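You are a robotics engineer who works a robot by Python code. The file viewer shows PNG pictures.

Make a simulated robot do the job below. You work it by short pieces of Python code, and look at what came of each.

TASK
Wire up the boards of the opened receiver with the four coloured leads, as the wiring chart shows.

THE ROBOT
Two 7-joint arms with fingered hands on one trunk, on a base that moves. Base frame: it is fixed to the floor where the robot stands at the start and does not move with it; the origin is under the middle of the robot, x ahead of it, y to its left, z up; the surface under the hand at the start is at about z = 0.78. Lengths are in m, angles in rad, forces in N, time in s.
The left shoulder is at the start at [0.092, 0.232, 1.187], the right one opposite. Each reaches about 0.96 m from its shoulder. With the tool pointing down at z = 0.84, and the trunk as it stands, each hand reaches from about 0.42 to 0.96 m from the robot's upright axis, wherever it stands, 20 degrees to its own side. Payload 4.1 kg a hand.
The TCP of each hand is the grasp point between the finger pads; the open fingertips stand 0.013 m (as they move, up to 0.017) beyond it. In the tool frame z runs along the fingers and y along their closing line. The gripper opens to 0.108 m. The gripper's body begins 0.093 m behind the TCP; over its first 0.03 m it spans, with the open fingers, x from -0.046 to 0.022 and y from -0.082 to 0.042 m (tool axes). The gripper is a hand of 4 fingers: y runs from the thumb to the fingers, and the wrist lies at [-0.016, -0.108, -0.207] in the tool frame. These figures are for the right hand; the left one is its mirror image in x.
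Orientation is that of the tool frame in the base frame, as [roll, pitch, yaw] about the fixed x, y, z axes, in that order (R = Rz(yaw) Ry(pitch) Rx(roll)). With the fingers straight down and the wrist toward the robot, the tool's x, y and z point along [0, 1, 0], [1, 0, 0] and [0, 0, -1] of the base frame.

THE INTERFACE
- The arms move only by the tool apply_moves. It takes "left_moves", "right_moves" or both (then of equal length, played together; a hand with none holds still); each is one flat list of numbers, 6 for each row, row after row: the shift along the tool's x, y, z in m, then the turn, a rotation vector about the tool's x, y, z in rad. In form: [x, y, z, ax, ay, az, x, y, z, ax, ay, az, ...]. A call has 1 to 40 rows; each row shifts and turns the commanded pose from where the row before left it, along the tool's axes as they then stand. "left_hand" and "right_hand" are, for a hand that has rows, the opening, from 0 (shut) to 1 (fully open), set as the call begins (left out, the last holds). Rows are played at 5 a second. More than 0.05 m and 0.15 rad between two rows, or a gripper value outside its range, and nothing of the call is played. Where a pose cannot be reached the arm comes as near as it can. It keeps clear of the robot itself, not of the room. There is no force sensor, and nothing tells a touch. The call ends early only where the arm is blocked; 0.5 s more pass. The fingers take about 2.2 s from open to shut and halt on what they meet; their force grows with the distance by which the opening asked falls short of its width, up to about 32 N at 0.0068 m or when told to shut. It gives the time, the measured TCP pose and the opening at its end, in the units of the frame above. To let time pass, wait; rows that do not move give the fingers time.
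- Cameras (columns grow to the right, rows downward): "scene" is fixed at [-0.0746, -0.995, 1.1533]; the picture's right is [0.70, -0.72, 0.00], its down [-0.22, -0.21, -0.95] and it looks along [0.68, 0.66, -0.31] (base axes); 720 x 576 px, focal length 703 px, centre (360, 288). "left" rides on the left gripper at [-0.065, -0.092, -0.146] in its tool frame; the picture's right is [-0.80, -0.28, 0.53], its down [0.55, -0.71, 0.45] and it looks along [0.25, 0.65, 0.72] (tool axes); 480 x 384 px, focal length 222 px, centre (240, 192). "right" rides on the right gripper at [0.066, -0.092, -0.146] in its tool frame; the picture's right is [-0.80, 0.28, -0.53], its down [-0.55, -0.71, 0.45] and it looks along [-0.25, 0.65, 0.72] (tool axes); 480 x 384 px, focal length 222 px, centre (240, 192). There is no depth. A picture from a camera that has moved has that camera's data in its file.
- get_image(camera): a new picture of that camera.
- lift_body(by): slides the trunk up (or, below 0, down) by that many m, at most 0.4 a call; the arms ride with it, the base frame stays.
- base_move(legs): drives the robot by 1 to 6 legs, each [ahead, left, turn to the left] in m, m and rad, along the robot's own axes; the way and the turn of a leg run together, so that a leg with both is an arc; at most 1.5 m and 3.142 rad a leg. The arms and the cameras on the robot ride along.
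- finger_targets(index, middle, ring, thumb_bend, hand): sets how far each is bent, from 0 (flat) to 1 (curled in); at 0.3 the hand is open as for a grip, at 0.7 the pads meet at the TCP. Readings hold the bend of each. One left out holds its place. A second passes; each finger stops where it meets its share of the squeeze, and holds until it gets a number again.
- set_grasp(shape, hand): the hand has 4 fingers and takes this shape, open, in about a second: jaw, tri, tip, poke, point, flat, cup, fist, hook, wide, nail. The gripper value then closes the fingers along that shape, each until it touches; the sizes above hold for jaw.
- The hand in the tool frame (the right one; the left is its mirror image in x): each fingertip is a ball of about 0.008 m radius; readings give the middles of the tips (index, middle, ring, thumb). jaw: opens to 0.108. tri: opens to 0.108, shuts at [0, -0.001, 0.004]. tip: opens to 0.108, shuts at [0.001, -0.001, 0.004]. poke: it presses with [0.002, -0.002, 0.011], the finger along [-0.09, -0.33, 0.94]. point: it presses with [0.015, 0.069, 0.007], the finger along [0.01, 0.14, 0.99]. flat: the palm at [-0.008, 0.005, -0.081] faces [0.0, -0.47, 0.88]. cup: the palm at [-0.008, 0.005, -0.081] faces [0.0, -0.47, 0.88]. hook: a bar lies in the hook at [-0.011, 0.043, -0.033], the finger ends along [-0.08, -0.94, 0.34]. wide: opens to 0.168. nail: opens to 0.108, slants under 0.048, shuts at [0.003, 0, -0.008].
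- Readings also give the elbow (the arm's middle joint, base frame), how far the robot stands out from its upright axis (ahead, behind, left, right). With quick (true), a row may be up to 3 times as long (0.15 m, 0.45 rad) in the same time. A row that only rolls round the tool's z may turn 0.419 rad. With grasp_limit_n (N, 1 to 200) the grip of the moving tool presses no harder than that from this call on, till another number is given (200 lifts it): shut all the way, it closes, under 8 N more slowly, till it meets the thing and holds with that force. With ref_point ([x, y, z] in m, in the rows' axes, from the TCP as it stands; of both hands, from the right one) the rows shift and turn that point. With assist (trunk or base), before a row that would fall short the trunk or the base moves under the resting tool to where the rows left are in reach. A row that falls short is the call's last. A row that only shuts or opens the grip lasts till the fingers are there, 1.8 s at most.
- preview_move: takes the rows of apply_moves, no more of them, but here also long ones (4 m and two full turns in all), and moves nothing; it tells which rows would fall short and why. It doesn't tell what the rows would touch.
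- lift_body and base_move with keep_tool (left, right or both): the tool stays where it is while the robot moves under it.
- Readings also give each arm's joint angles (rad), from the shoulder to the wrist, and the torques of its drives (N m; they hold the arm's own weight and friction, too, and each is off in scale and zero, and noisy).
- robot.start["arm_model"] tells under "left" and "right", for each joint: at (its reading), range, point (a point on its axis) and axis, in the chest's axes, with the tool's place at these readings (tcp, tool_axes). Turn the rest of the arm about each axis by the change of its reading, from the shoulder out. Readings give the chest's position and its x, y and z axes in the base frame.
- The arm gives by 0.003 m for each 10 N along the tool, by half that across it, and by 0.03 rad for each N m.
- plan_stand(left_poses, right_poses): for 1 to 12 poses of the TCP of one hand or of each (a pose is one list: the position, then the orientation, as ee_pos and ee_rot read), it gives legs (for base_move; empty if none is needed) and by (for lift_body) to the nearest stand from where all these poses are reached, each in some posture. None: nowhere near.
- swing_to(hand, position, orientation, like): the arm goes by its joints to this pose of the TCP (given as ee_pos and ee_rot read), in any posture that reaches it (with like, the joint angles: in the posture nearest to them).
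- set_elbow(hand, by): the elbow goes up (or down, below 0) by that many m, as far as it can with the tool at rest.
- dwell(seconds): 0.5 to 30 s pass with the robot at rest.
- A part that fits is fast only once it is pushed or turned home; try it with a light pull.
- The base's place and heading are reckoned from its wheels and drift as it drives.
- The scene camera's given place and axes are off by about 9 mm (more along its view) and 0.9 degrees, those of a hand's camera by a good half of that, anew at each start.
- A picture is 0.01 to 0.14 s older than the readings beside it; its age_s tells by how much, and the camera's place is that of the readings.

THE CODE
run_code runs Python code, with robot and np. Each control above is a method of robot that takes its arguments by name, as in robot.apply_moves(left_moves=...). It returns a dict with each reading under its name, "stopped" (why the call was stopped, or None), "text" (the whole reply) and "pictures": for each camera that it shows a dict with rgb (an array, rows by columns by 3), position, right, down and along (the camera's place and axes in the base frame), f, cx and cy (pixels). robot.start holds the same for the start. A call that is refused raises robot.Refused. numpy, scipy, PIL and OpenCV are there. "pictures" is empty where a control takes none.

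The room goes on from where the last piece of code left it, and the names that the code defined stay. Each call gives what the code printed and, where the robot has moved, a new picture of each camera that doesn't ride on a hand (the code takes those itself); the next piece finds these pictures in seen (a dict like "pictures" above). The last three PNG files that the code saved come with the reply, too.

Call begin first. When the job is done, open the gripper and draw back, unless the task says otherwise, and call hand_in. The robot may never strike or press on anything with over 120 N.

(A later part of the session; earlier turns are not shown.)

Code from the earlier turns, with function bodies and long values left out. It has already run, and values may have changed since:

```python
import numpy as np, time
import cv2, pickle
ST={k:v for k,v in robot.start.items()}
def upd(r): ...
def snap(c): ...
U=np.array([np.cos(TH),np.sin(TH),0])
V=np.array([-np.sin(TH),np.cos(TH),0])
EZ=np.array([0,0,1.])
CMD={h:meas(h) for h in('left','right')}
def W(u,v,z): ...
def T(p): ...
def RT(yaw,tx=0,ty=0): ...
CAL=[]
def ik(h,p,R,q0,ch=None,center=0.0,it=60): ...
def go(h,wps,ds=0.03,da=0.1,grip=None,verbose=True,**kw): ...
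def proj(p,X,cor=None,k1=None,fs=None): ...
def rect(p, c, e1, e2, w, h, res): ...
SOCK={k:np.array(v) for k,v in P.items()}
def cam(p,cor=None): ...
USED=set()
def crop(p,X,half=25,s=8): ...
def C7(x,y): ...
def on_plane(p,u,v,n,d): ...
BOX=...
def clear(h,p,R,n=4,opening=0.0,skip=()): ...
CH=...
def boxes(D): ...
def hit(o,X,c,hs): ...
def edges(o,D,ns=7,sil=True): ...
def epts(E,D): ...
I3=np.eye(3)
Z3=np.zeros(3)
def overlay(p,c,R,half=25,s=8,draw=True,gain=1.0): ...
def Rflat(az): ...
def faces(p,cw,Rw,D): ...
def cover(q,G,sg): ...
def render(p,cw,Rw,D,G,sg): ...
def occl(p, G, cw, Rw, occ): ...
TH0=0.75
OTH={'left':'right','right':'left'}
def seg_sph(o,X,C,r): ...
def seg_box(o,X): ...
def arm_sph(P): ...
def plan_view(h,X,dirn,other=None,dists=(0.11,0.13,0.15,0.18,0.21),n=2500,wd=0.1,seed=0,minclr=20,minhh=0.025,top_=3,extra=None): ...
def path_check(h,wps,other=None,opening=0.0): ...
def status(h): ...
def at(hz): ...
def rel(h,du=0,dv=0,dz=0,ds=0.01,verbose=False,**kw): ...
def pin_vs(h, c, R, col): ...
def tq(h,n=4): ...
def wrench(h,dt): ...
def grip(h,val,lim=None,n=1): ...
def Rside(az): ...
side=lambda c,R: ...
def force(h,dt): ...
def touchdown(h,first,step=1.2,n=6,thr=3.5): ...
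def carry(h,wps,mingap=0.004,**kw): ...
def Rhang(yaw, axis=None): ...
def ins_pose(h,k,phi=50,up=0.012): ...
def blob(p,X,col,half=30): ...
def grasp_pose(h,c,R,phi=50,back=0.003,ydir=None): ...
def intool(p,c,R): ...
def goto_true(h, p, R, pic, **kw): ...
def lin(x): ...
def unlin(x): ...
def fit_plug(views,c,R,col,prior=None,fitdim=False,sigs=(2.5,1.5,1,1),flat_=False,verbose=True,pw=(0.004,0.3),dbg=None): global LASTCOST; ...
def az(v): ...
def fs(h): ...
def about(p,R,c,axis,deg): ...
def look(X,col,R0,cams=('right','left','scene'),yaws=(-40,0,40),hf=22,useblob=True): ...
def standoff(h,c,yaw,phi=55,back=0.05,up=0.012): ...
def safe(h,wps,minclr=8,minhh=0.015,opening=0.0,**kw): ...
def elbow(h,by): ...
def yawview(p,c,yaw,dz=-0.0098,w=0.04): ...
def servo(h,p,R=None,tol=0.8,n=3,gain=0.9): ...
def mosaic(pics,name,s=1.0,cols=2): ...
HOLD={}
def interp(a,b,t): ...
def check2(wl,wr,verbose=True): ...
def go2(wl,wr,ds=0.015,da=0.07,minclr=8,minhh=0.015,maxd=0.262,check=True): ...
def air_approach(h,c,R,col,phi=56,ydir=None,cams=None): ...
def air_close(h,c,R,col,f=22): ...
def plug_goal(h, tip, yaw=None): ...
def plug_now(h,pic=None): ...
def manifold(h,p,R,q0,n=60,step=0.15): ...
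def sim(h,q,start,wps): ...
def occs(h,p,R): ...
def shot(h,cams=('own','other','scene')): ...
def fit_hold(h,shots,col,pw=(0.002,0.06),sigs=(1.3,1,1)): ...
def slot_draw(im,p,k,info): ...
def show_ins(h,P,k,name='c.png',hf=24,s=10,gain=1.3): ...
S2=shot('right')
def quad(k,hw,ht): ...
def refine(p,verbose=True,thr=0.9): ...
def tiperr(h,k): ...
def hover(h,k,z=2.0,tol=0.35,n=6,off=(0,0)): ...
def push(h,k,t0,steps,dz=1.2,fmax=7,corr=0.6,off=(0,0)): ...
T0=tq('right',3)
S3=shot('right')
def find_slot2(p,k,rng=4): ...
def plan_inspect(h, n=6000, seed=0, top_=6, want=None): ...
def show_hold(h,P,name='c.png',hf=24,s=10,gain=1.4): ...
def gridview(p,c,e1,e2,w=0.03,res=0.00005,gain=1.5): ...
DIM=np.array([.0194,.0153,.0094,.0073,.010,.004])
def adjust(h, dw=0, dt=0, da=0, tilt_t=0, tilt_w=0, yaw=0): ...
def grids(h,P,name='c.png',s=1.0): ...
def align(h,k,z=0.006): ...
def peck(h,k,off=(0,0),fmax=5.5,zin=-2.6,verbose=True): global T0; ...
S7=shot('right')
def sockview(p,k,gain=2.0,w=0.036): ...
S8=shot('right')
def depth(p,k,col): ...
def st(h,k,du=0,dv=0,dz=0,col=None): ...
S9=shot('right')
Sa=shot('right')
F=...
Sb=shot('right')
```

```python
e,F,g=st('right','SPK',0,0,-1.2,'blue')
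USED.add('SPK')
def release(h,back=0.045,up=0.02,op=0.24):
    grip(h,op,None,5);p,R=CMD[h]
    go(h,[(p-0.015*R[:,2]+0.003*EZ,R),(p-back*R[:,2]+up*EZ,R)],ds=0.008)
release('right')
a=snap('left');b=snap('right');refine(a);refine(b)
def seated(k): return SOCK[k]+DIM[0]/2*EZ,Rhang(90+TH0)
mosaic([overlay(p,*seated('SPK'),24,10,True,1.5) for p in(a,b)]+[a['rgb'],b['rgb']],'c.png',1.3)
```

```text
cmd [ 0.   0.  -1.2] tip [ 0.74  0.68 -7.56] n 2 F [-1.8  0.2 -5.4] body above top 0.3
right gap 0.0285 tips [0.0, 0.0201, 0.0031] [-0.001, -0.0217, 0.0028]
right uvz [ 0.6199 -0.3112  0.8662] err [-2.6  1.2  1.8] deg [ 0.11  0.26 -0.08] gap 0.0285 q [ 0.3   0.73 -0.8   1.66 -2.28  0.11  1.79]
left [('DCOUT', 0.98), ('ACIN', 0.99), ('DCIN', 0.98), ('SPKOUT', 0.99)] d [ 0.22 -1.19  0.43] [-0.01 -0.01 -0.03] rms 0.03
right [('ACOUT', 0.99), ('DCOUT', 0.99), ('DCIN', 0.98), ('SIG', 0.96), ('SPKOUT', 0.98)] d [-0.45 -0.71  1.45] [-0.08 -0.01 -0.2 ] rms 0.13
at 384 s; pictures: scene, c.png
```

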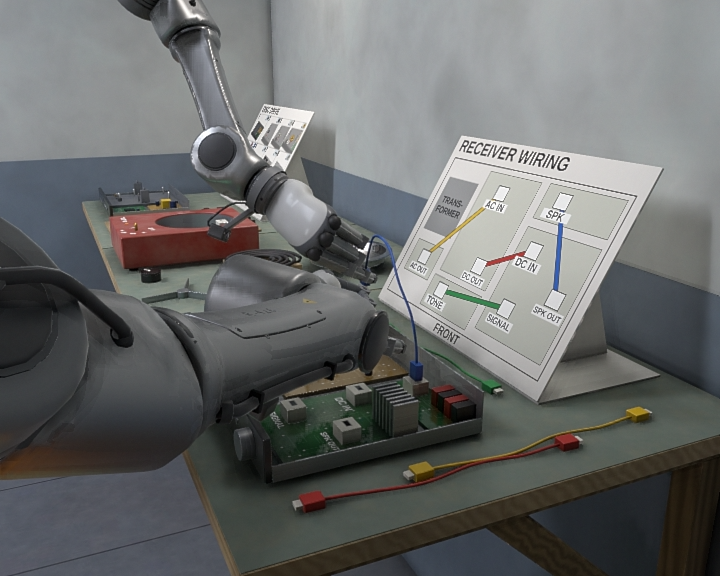

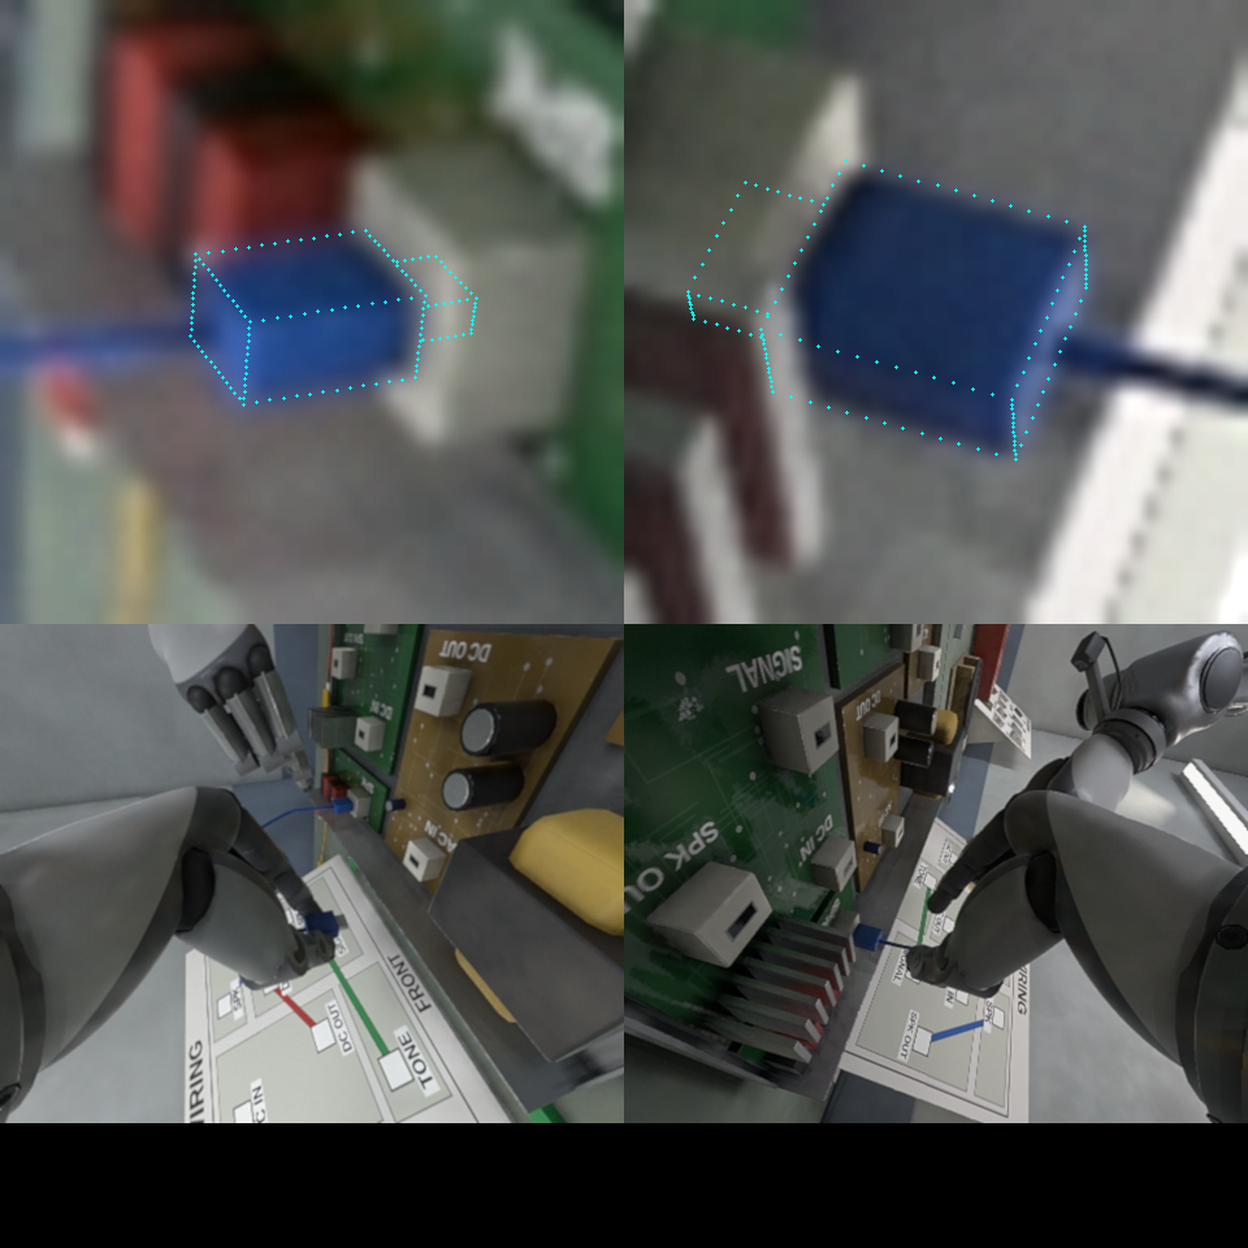

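```python
s_=snap('scene');refine(s_)
def addplug(k):
    t=T(SOCK[k]);BOX['p'+k]=(t[0]-.006,t[0]+.006,t[1]-.009,t[1]+.009,t[2]+0.03)
addplug('SPK')
safe('right',[(W(.58,-.36,.92),RT(90,0,-55)),(W(.58,-.50,.95),RT(90,0,-40))],ds=0.02)
upd(robot.set_grasp(shape='fist',hand='right'))
gl=plug_goal('left',SOCK['SPKOUT']+0.03*EZ);print(clear('left',*plug_goal('left',SOCK['SPKOUT']-0.0075*EZ),5),ik('left',*gl,ST['left_joint angles'])[:3])
cab=np.array([SOCK['SPK']+z*EZ for z in(.03,.06,.09)]+[(SOCK['SPK']+SOCK['SPKOUT'])/2+0.11*EZ,SOCK['SPKOUT']+.1*EZ])
vw=plan_view('right',SOCK['SPKOUT']+0.018*EZ,-V+0.15*EZ,gl,n=6000,extra=(cab,np.full(5,0.02)),top_=5,wd=0.15)
```

```text
scene [('DCIN', 0.98), ('SIG', 0.98), ('SPKOUT', 0.99)] d [ 0.13  0.16 -0.02] [-0.    0.    0.01] rms 0.03
right clear (26.1, 'panel', 'cam') hands (0.056, 'ixMCP', 'rP') joint margin 0.57 [ 0.2  1.2 -0.6  1.8 -1.5  0.5  1.5]
right uvz [ 0.5786 -0.5017  0.9528] err [-1.4 -1.7  2.8] deg [0.33 0.29 0.19] gap 0.0285 q [ 0.24  1.25 -0.68  1.84 -1.41  0.44  1.46]
[(4.4, 'sSPKOUT', 'ixT'), (4.6, 'sSPKOUT', 'thT'), (13.1, 'wallR', 'ixT'), (15.5, 'wallR', 'ixDIP'), (19.0, 'floor', 'ixT')] (array([ 1.3002,  0.18  , -2.1989,  1.6257, -0.4044, -0.959 ,  1.0879]), np.float64(2.0286718670597627e-06), np.float64(0.36673220970233933))
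d 0.18 ang 8 tcp [ 0.653 -0.405  0.845] cam [ 0.541 -0.547  0.876] z [ 0.43  0.52 -0.74] y [-0.1   0.84  0.53] px [144. 127.] q [ 0.4  0.7 -0.8  1.1 -0.6  0.9  0.7]
d 0.18 ang 9 tcp [ 0.672 -0.421  0.854] cam [ 0.538 -0.546  0.877] z [ 0.64  0.36 -0.68] y [-0.11  0.92  0.39] px [151.  73.] q [ 0.3  0.7 -0.7  1.2 -0.7  0.7  0.6]
d 0.18 ang 10 tcp [ 0.656 -0.413  0.846] cam [ 0.533 -0.546  0.877] z [ 0.45  0.51 -0.74] y [-0.    0.82  0.57] px [130. 126.] q [ 0.4  0.7 -0.8  1.1 -0.5  0.8  0.7]
d 0.18 ang 12 tcp [ 0.657 -0.435  0.859] cam [ 0.517 -0.552  0.829] z [ 0.72  0.51 -0.47] y [-0.11  0.75  0.65] px [140.  92.] q [ 0.2  0.6 -0.6  1.1 -0.4  0.9  0.3]
d 0.18 ang 13 tcp [ 0.672 -0.456  0.866] cam [ 0.511 -0.545  0.868] z [ 0.68  0.39 -0.62] y [0.16 0.74 0.65] px [72. 78.] q [ 0.2  0.7 -0.5  1.3 -0.5  0.6  0.6]
at 389 s; pictures: scene
```

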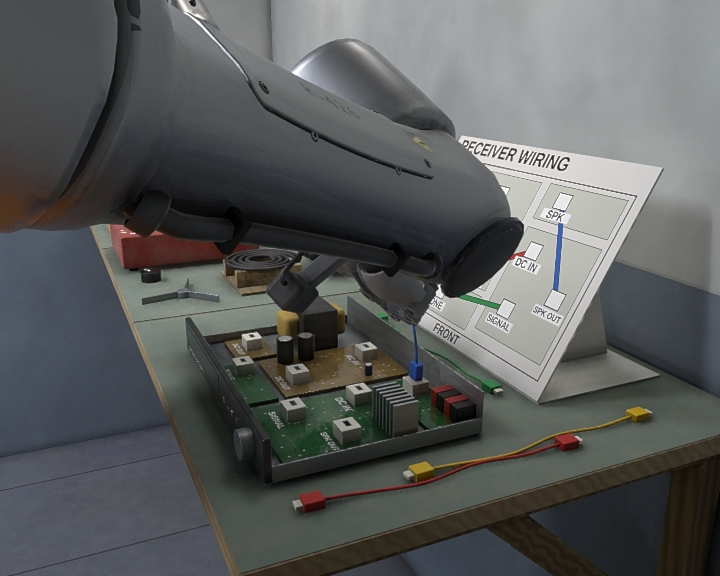

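```python
p,R,q=vw[1]
safe('right',[(p+0.04*EZ-0.03*V,R),(p,R)],ds=0.02)
gl=plug_goal('left',SOCK['SPKOUT']+0.045*EZ)
safe('left',[(W(.60,-.20,.92),gl[1]),(W(.56,-.30,.90),gl[1]),gl],ds=0.015)
S1=shot('left');print(S1[0]['n'],S1[1]['n']);grids('left',S1[:2],'d.png',1.1);mosaic(S1[:2],'c.png',1.5);print(HOLD['left'])
```

```text
right clear (21.6, 'rear', 'ixT') hands (0.169, 'ixPIP', 'ixPIP') joint margin 0.72 [ 0.3  0.6 -0.5  1.2 -0.9  0.8  0.7]
right uvz [ 0.6701 -0.4224  0.8526] err [-1.4 -1.1 -1.3] deg [0.45 0.19 0.13] gap 0.0 q [ 0.28  0.66 -0.52  1.21 -0.92  0.78  0.68]
left clear (49.8, 'trafo', 'thT') hands (0.044, 'rPIP', 'ixMCP') joint margin 0.31 [ 1.3  0.2 -2.2  1.7 -0.4 -1.   1.1]
left uvz [ 0.5462 -0.3751  0.8747] err [-0.4 -0.2 -0.3] deg [0.4  0.09 0.15] gap 0.0102 q [ 1.28  0.22 -2.14  1.68 -0.38 -0.97  1.  ]
3 4
(array([-0.0033, -0.0007,  0.0048]), array([[-0.0786,  0.581 , -0.8101],
       [-0.9943, -0.1042,  0.0217],
       [-0.0718,  0.8072,  0.5859]]))
at 396 s; pictures: scene, d.png, c.png
```

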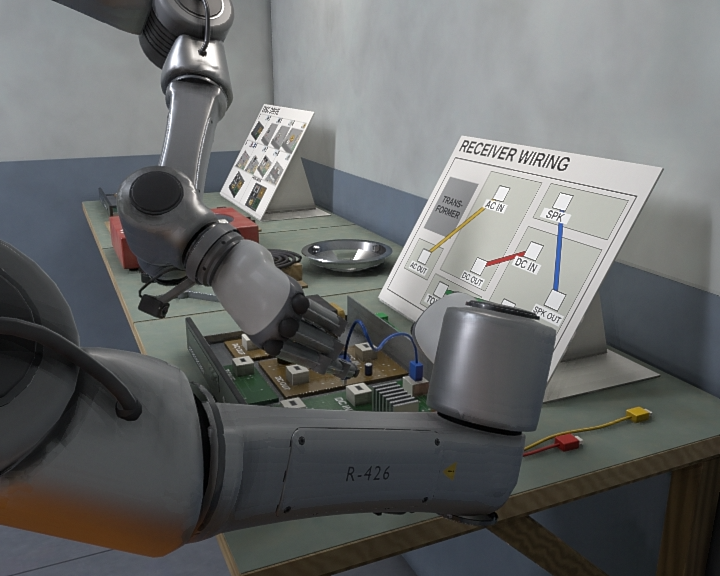

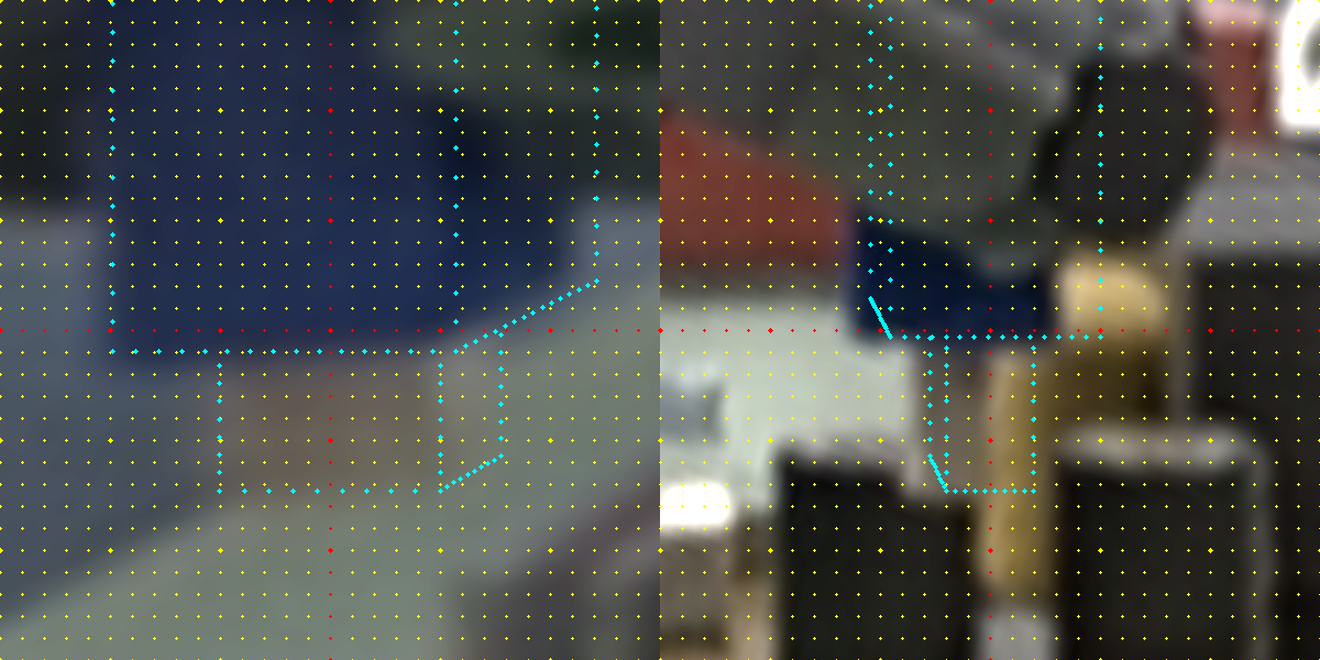

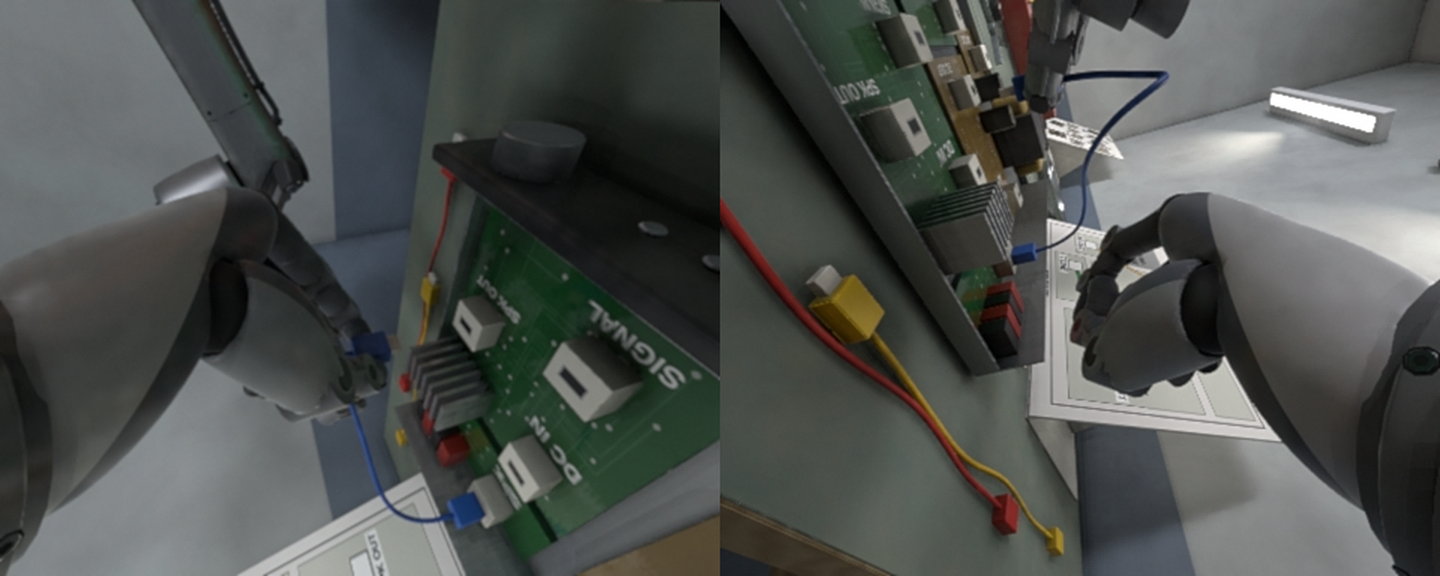

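```python
def square(h):
    c,R=HOLD[h];a=R[:,2];w=np.array([0,np.sign(R[1,0]),0.]);w=w-a*(a@w);w/=np.linalg.norm(w);HOLD[h]=(c,np.array([w,np.cross(a,w),a]).T)
square('left');adjust('left',0.5,-1.5,0.2)
align('left','SPKOUT',0.02)
S2=shot('left');grids('left',S2[:2],'d.png',1.1)
H0=HOLD['left'];fit_hold('left',[S1[:2],S2[:2]],'blue',pw=(0.002,0.02));grids('left',S2[:2],'c.png',1.1)
```

```text
axis [ 0.002 -0.002 -1.   ] yaw 90.4
px [794, 413, 793, 367] cost/px 0.222
left in tool [-4.  -0.4  4.3] tip shift [ 0.2 -0.1  0.4] turn [0.9 2.5 1.1] phi 55.0
at 398 s; pictures: scene, d.png, c.png
```

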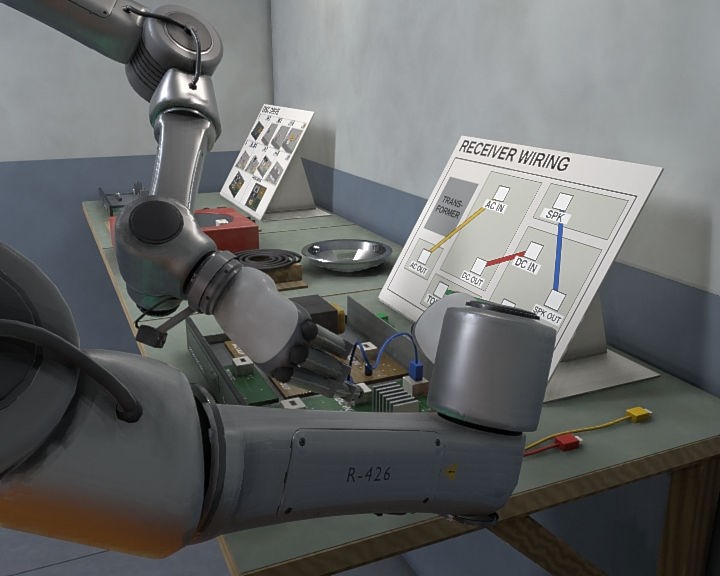

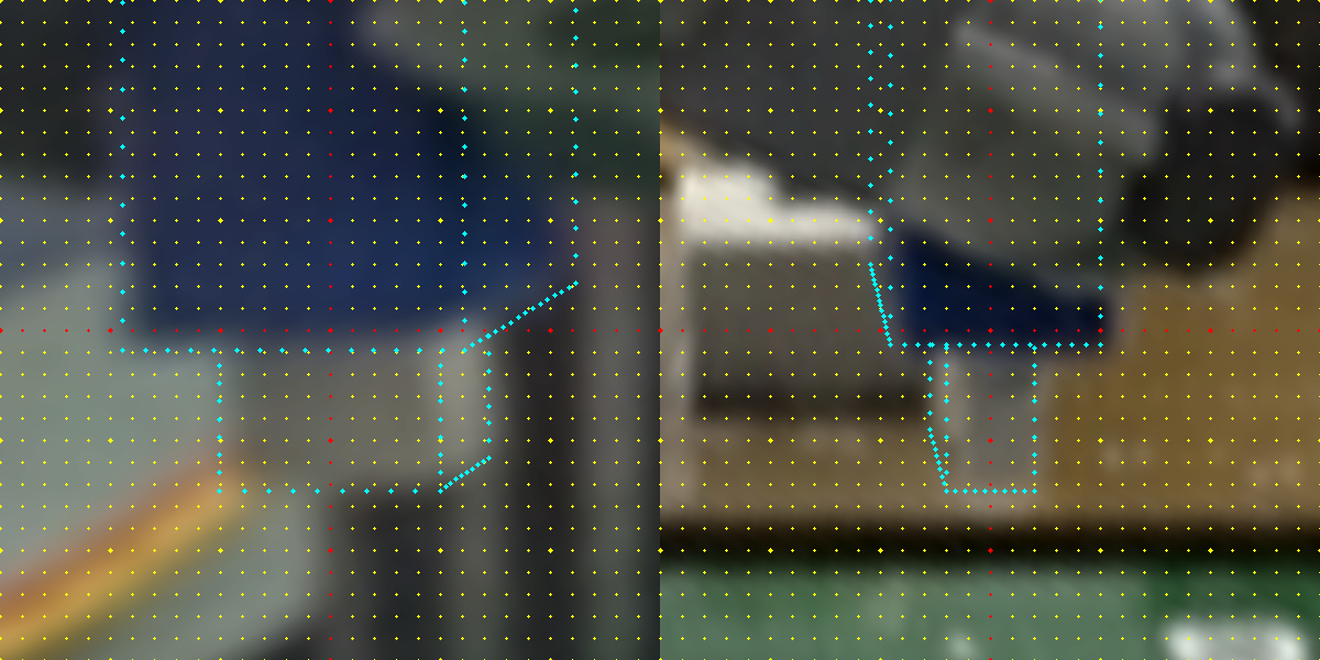

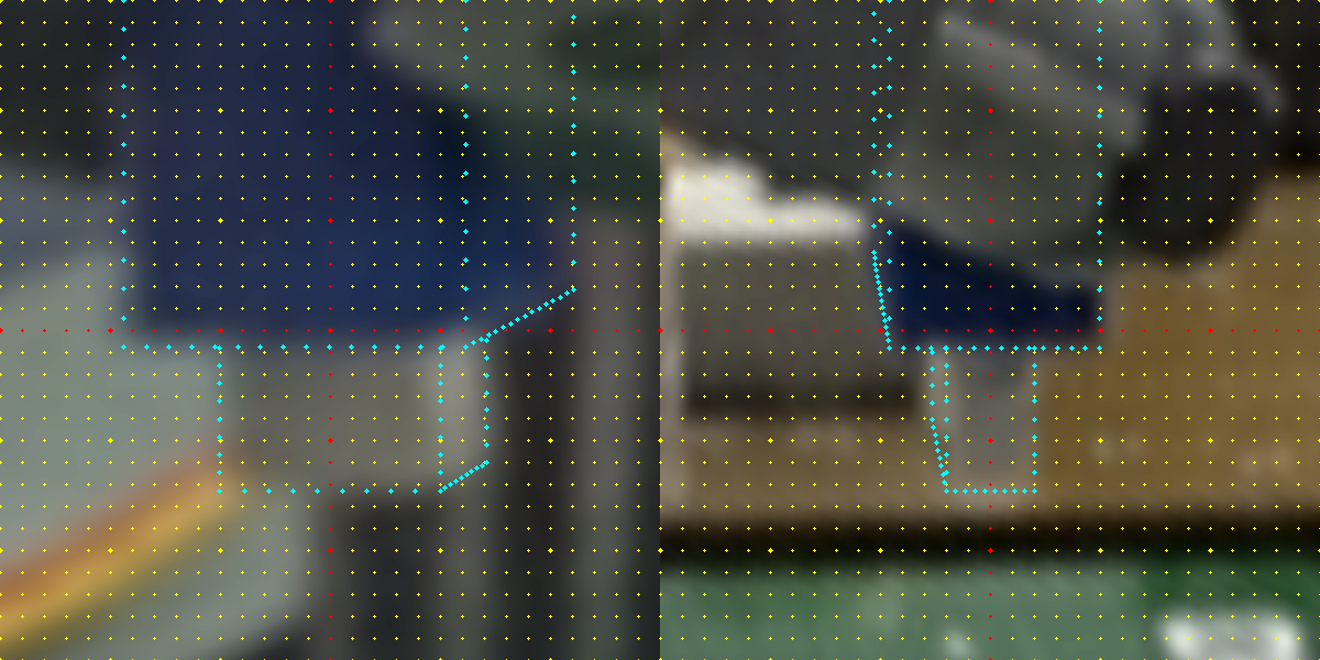

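```python
def press(h,k,col,fmax=17,n=14):
    for i in range(n):
        e,F,g=st(h,k,0,0,-1.0,col)
        if F[2]>fmax: break
    return e,F,g
grip('left',0.0,200,3)
align('left','SPKOUT',0.006)
S3=shot('left');grids('left',S3[:2],'d.png',1.0)
peck('left','SPKOUT',(0,0),fmax=6,zin=-3)
e,F,g=press('left','SPKOUT','blue')
S4=shot('left');mosaic([sockview(p,'SPKOUT') for p in S4[:2]],'c.png',1.2)
```

```text
left gap 0.0097 tips [-0.0017, 0.0111, 0.0046] [0.0003, -0.0134, 0.0018]
axis [-0.     0.002 -1.   ] yaw 90.7
(0, 0) n 1 -0.31 -0.84 1.38|0.0 ; 0.18 -0.50 1.67|0.4 ; 0.79 0.01 0.55|0.7 ; -0.18 0.25 0.01|1.4 ; -0.37 0.19 -0.04|0.7 ; -0.78 -0.02 -0.75|2.1 ; -1.46 0.40 -1.00|2.0 ; 0.10 0.18 -1.37|3.2 ; -1.30 0.24 -1.63|5.6 ; -1.28 0.15 -1.70|5.8 ; -0.91 0.17 -2.10|6.9 rim
  cmd [ 0.  0. -1.] tip [ 0.81 -0.16 -3.28] n 1 F [0.9 2.2 8.1] body above top 4.4
  cmd [ 0.  0. -1.] tip [ 1.37 -0.24 -3.85] n 1 F [1.7 2.2 8.7] body above top 4.1
  cmd [ 0.  0. -1.] tip [-0.05 -0.08 -4.25] n 1 F [ 0.9  3.7 11.2] body above top 3.4
  cmd [ 0.  0. -1.] tip [ 0.07 -0.02 -4.56] n 1 F [ 1.4  2.  11.4] body above top 3.3
  cmd [ 0.  0. -1.] tip [ 1.    0.25 -6.85] n 1 F [ 2.4 -0.8  8.8] body above top 1.3
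  cmd [ 0.  0. -1.] tip [ 1.02  0.11 -7.72] n 1 F [-0.2  1.4  9.5] body above top 0.5
  cmd [ 0.  0. -1.] tip [ 0.26  0.37 -8.35] n 1 F [ 1.5 -0.  11. ] body above top 18.0
  cmd [ 0.  0. -1.] tip [ 0.04  0.44 -8.57] n 1 F [ 1.5  1.  15.3] body above top 18.0
  cmd [ 0.  0. -1.] tip [ 0.14  0.35 -8.73] n 1 F [ 0.4  1.3 15.7] body above top 18.2
  cmd [ 0.  0. -1.] tip [ 0.18  0.45 -8.91] n 1 F [-0.3  2.3 18.6] body above top 18.1
at 417 s; pictures: scene, d.png, c.png
```

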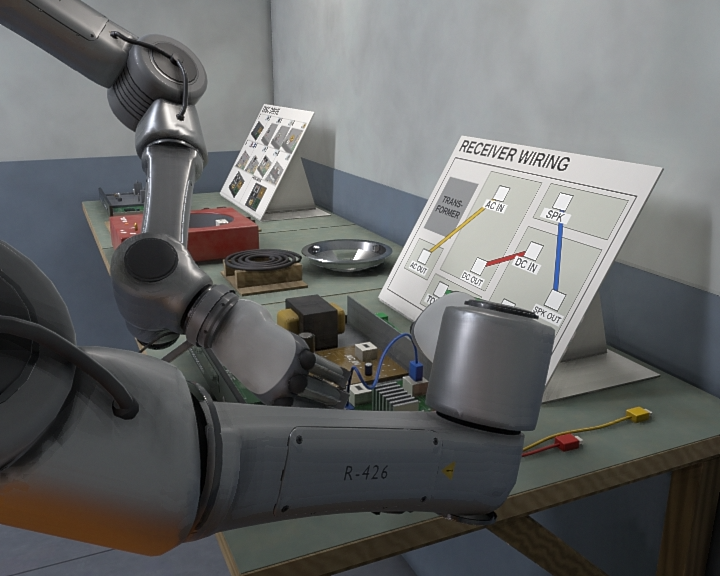

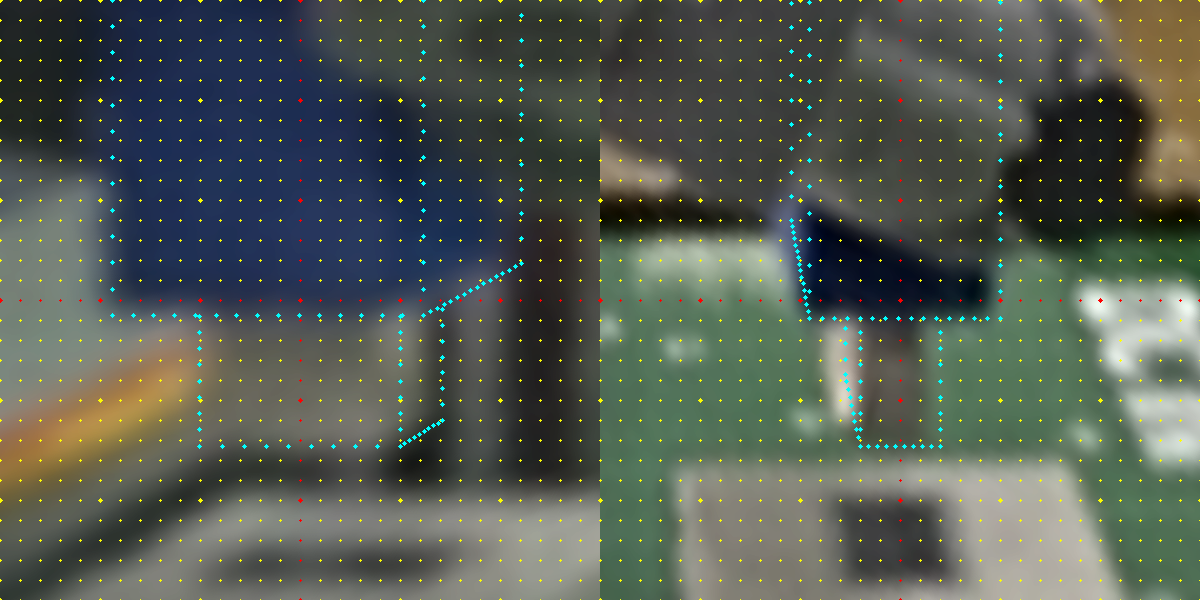

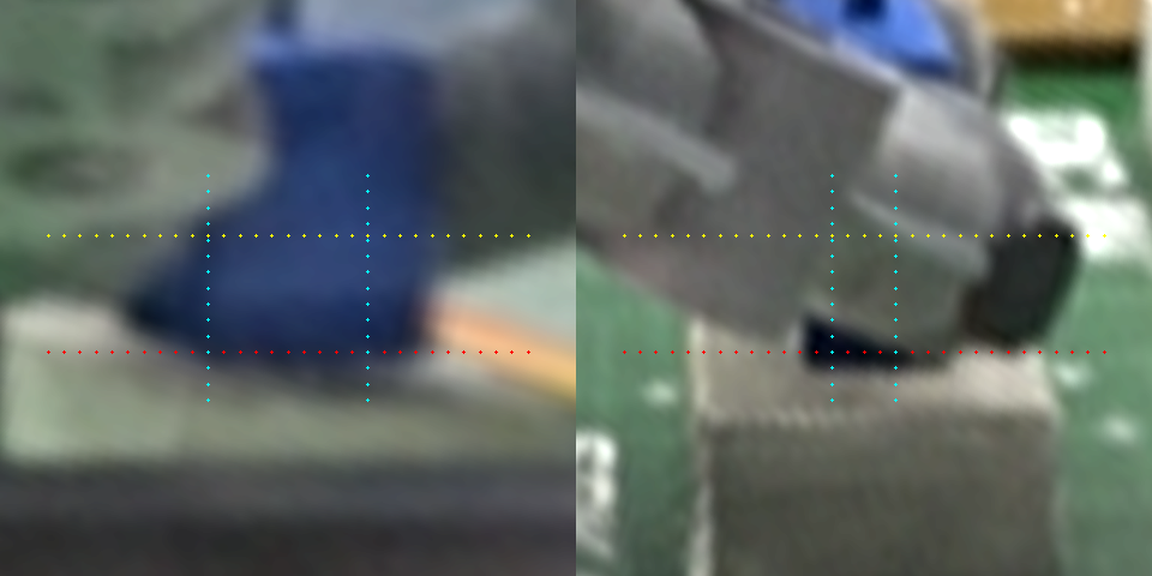

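```python
def pulltest(h,k,col,F):
    for i in range(14):
        e,F,g=st(h,k,0,0,1.8 if F[2]>7 else 0.7,col)
        if F[2]<-3.5: break
    st(h,k,0,0,-1.0,col);return e,F,g
e,F,g=pulltest('left','SPKOUT','blue',F)
USED.add('SPKOUT');release('left');addplug('SPKOUT')
safe('left',[(W(.52,-.30,.93),RT(-90,0,45)),(W(.56,-.16,.96),RT(-90,10,20))],ds=0.02)
a=snap('left');b=snap('right');refine(a);refine(b)
mosaic([sockview(b,'SPKOUT'),sockview(b,'SPK'),overlay(b,*seated('SPKOUT'),24,10,True,1.5)],'d.png',1,3);mosaic([a,b],'c.png',1.5)
```

```text
cmd [0.  0.  1.8] tip [ 0.24  0.47 -8.63] n 1 F [-1.3  2.7 15. ] body above top 18.0
  cmd [0.  0.  1.8] tip [ 0.36  0.33 -8.43] n 1 F [-1.1  3.6  9.1] body above top 17.8
  cmd [0.  0.  1.8] tip [-0.05  0.65 -7.88] n 1 F [-1.3  1.7  3.4] body above top 0.0
  cmd [0.  0.  0.7] tip [ 0.07  0.4  -7.76] n 1 F [-1.3  0.1  1.2] body above top 0.1
  cmd [0.  0.  0.7] tip [ 0.11  0.4  -7.66] n 1 F [-1.9 -0.1  0.4] body above top 0.1
  cmd [0.  0.  0.7] tip [ 0.74  0.38 -7.49] n 1 F [-2.   1.4 -1.8] body above top 0.2
  cmd [0.  0.  0.7] tip [ 0.86  0.55 -7.39] n 1 F [-2.6  0.1 -2.5] body above top 0.3
  cmd [0.  0.  0.7] tip [ 0.87  0.26 -6.87] n 1 F [-3.9  2.7 -3.3] body above top 0.7
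  cmd [0.  0.  0.7] tip [ 0.79  0.1  -6.81] n 1 F [-3.   1.8 -5.6] body above top 0.6
  cmd [ 0.  0. -1.] tip [ 0.85  0.32 -6.97] n 1 F [-2.6  1.6 -4.7] body above top 0.6
left gap 0.0231 tips [0.0003, 0.021, 0.0052] [0.0006, -0.0209, 0.0036]
left uvz [ 0.5133 -0.3771  0.8688] err [ 1.4 -3.8 -0.4] deg [ 0.27  0.01 -0.18] gap 0.0231 q [ 1.11  0.19 -2.05  1.7  -0.4  -1.15  0.88]
left clear (35.6, 'pSPKOUT', 'ixT') hands (0.075, 'rPIP', 'ixMCP') joint margin 0.38 [ 1.6  0.8 -2.2  2.1  0.3 -0.4  0.8]
left uvz [ 0.56   -0.1612  0.9614] err [-0.  -1.2  1.4] deg [-0.   -0.14 -0.16] gap 0.023 q [ 1.6   0.78 -2.18  2.12  0.3  -0.46  0.78]
left [('ACOUT', 0.99), ('TONE', 0.99), ('DCOUT', 1.0), ('ACIN', 0.99), ('DCIN', 1.0), ('SIG', 1.0)] d [ 0.69 -0.06  0.03] [-0.01  0.03  0.01] rms 0.06
right [('DCOUT', 0.98), ('DCIN', 0.97), ('SIG', 0.98)] d [-0.62 -0.19  0.33] [-0.02 -0.01  0.04] rms 0.06
at 432 s; pictures: scene, d.png, c.png
```

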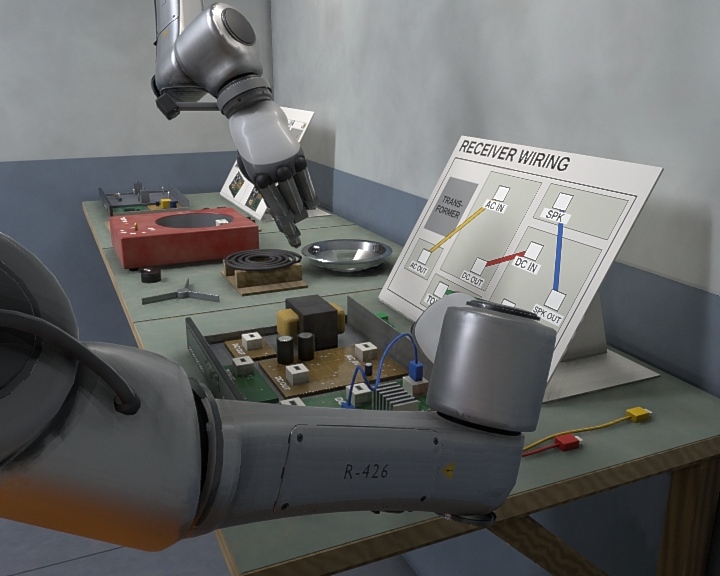

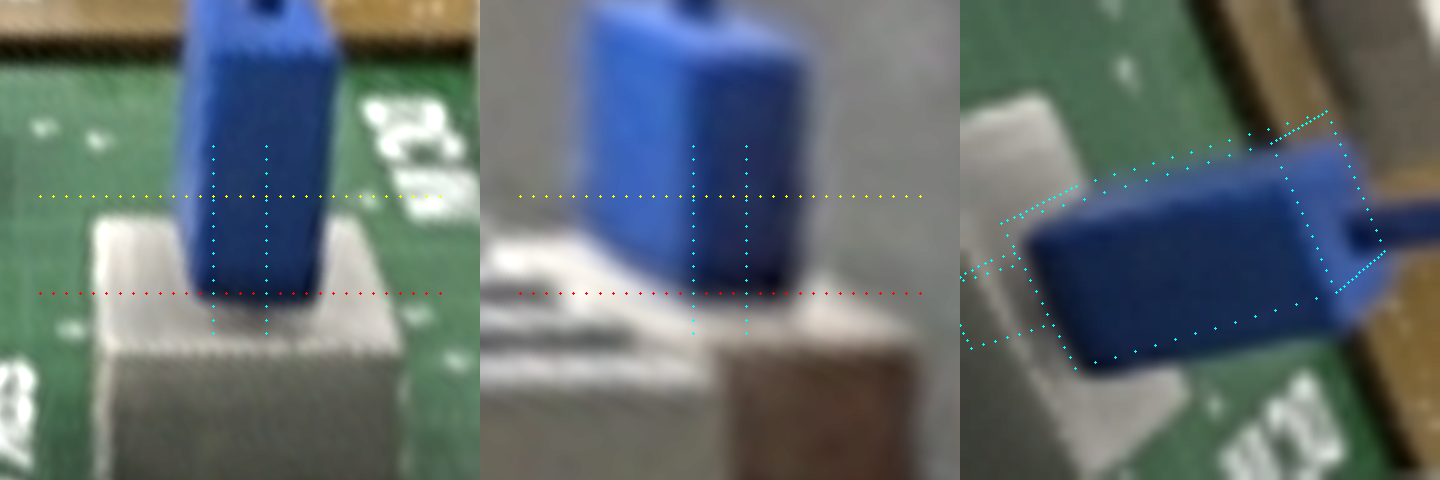

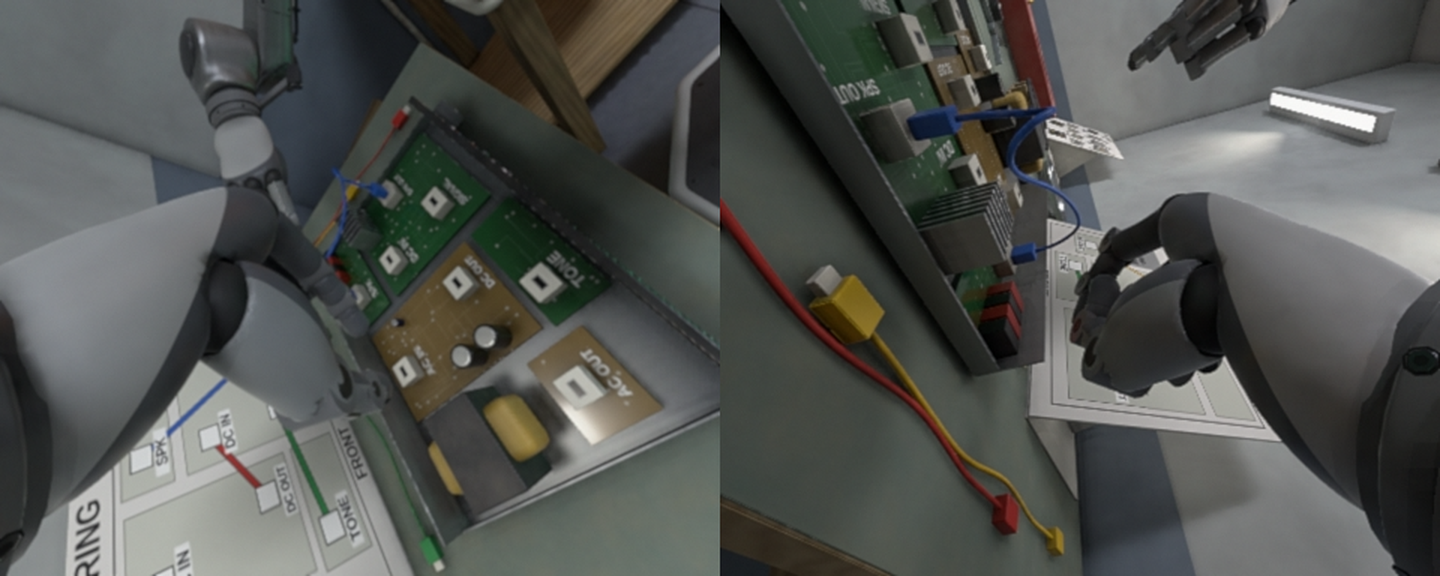

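```python
VS=[b,a]
safe('right',[(W(.66,-.47,.90),RT(90,10,-35)),(W(.60,-.46,.89),RT(75,15,-30))],ds=0.02)
b2=snap('right');refine(b2);VS.append(b2)
safe('left',[(W(.60,-.22,.90),RT(-90,10,35))],ds=0.02)
a2=snap('left');refine(a2);VS.append(a2);VS.append(snap('scene'))
def seat_report(k,col,views):
    c,R=fit_plug([(p,I3,Z3) for p in views],*seated(k),col,sigs=(1.5,1,1),verbose=False,pw=(0.003,0.15))
    print(k,'centre-slot',(T(c-SOCK[k])*1000).round(1),'axis',T(R[:,2]).round(3),'yaw %.1f'%az(R[:,0]),'cost %.2f'%LASTCOST);return c,R
ims=[]
for k,vv in(('SPKOUT',[b,b2,a2]),('SPK',[b,b2,a2])):
    c,R=seat_report(k,'blue',vv);ims+=[overlay(p,c,R,24,10,True,1.4) for p in vv]
mosaic(ims,'c.png',1,3)
```

```text
right clear (25.3, 'rear', 'ixT') hands (0.155, 'ixMCP', 'palm') joint margin 0.46 [ 0.6  1.1 -0.9  1.8 -2.2  0.8  2.5]
right uvz [ 0.5999 -0.461   0.8904] err [-0.1 -1.   0.4] deg [ 0.36 -0.15  0.03] gap 0.0 q [ 0.62  1.07 -0.95  1.84 -2.26  0.82  2.56]
right [('DCOUT', 0.99), ('ACIN', 1.0), ('DCIN', 1.0), ('SIG', 0.99)] d [-1.43  0.66  0.82] [ 0.03  0.01 -0.01] rms 0.04
left clear (70.8, 'caps', 'thT') hands (0.086, 'ixMCP', 'ixMCP') joint margin 0.39 [ 1.4  0.6 -2.1  1.9  0.  -0.6  0.8]
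left uvz [ 0.6018 -0.2243  0.9027] err [ 1.8 -4.3  2.7] deg [ 0.16 -0.06  0.17] gap 0.023 q [ 1.38  0.59 -2.07  1.9   0.04 -0.67  0.76]
left [('TONE', 0.99), ('DCOUT', 0.96), ('ACIN', 1.0), ('DCIN', 1.0), ('SIG', 0.99)] d [ 0.22 -0.36  0.58] [ 0.02 -0.01  0.01] rms 0.13
SPKOUT centre-slot [ 1.4 -0.3  9.8] axis [-0.065  0.041 -0.997] yaw 93.4 cost 0.31
SPK centre-slot [-0.1 -0.4  9.8] axis [ 0.03   0.068 -0.997] yaw 92.1 cost 0.31
at 436 s; pictures: scene, c.png
```

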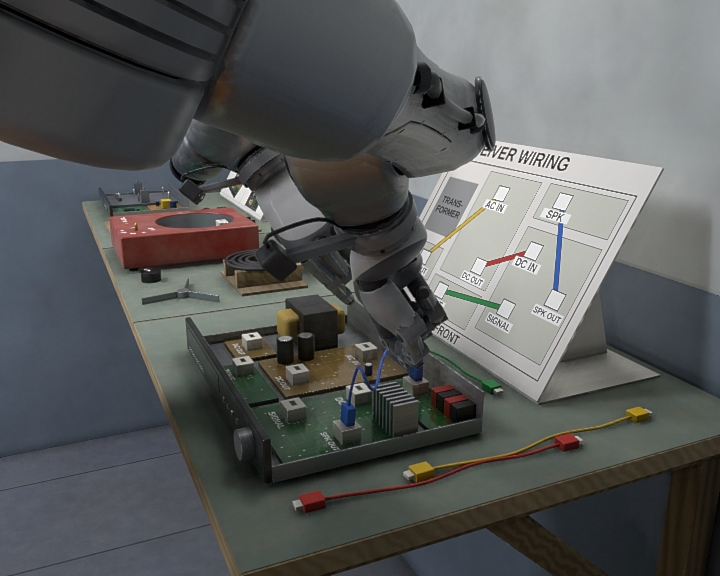

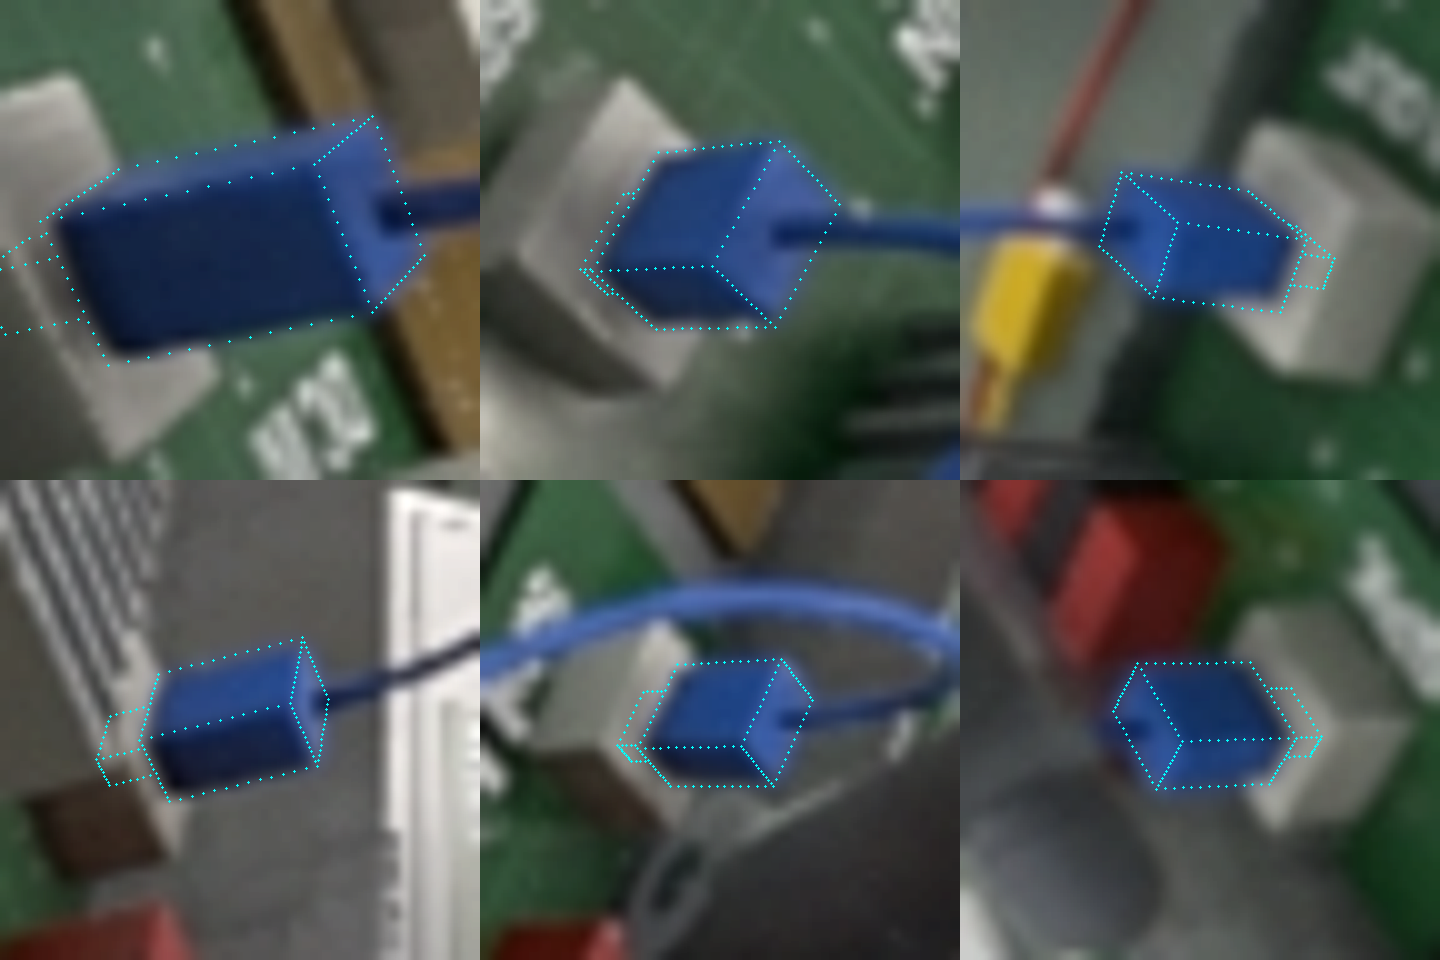

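```python
def drawbox(p,names,s=3,crop_=None):
    im=cv2.resize(p['rgb'],None,fx=s,fy=s,interpolation=cv2.INTER_CUBIC);im=np.clip(im*1.4,0,255).astype(np.uint8)
    for k in names:
        u0,u1,v0,v1,zt=BOX[k];c=[(u0,v0),(u1,v0),(u1,v1),(u0,v1)]
        for i in range(4):
            for A,B in((W(*c[i],zt),W(*c[(i+1)%4],zt)),(W(*c[i],zt),W(*c[i],zt-0.02))):
                if min((A-cam(p)[0])@cam(p)[1][:,2],(B-cam(p)[0])@cam(p)[1][:,2])<0.02: continue
                a_,b_=proj(p,A)*s,proj(p,B)*s;cv2.line(im,tuple(a_.astype(int)),tuple(b_.astype(int)),(0,255,255),1)
    return im
nm=['trafo','sink','caps','panel','rear']
mosaic([drawbox(p,nm,2) for p in(CAL[7],CAL[11],b2,CAL[9])],'c.png',0.85)
```

```text
at 436 s; pictures: c.png
```

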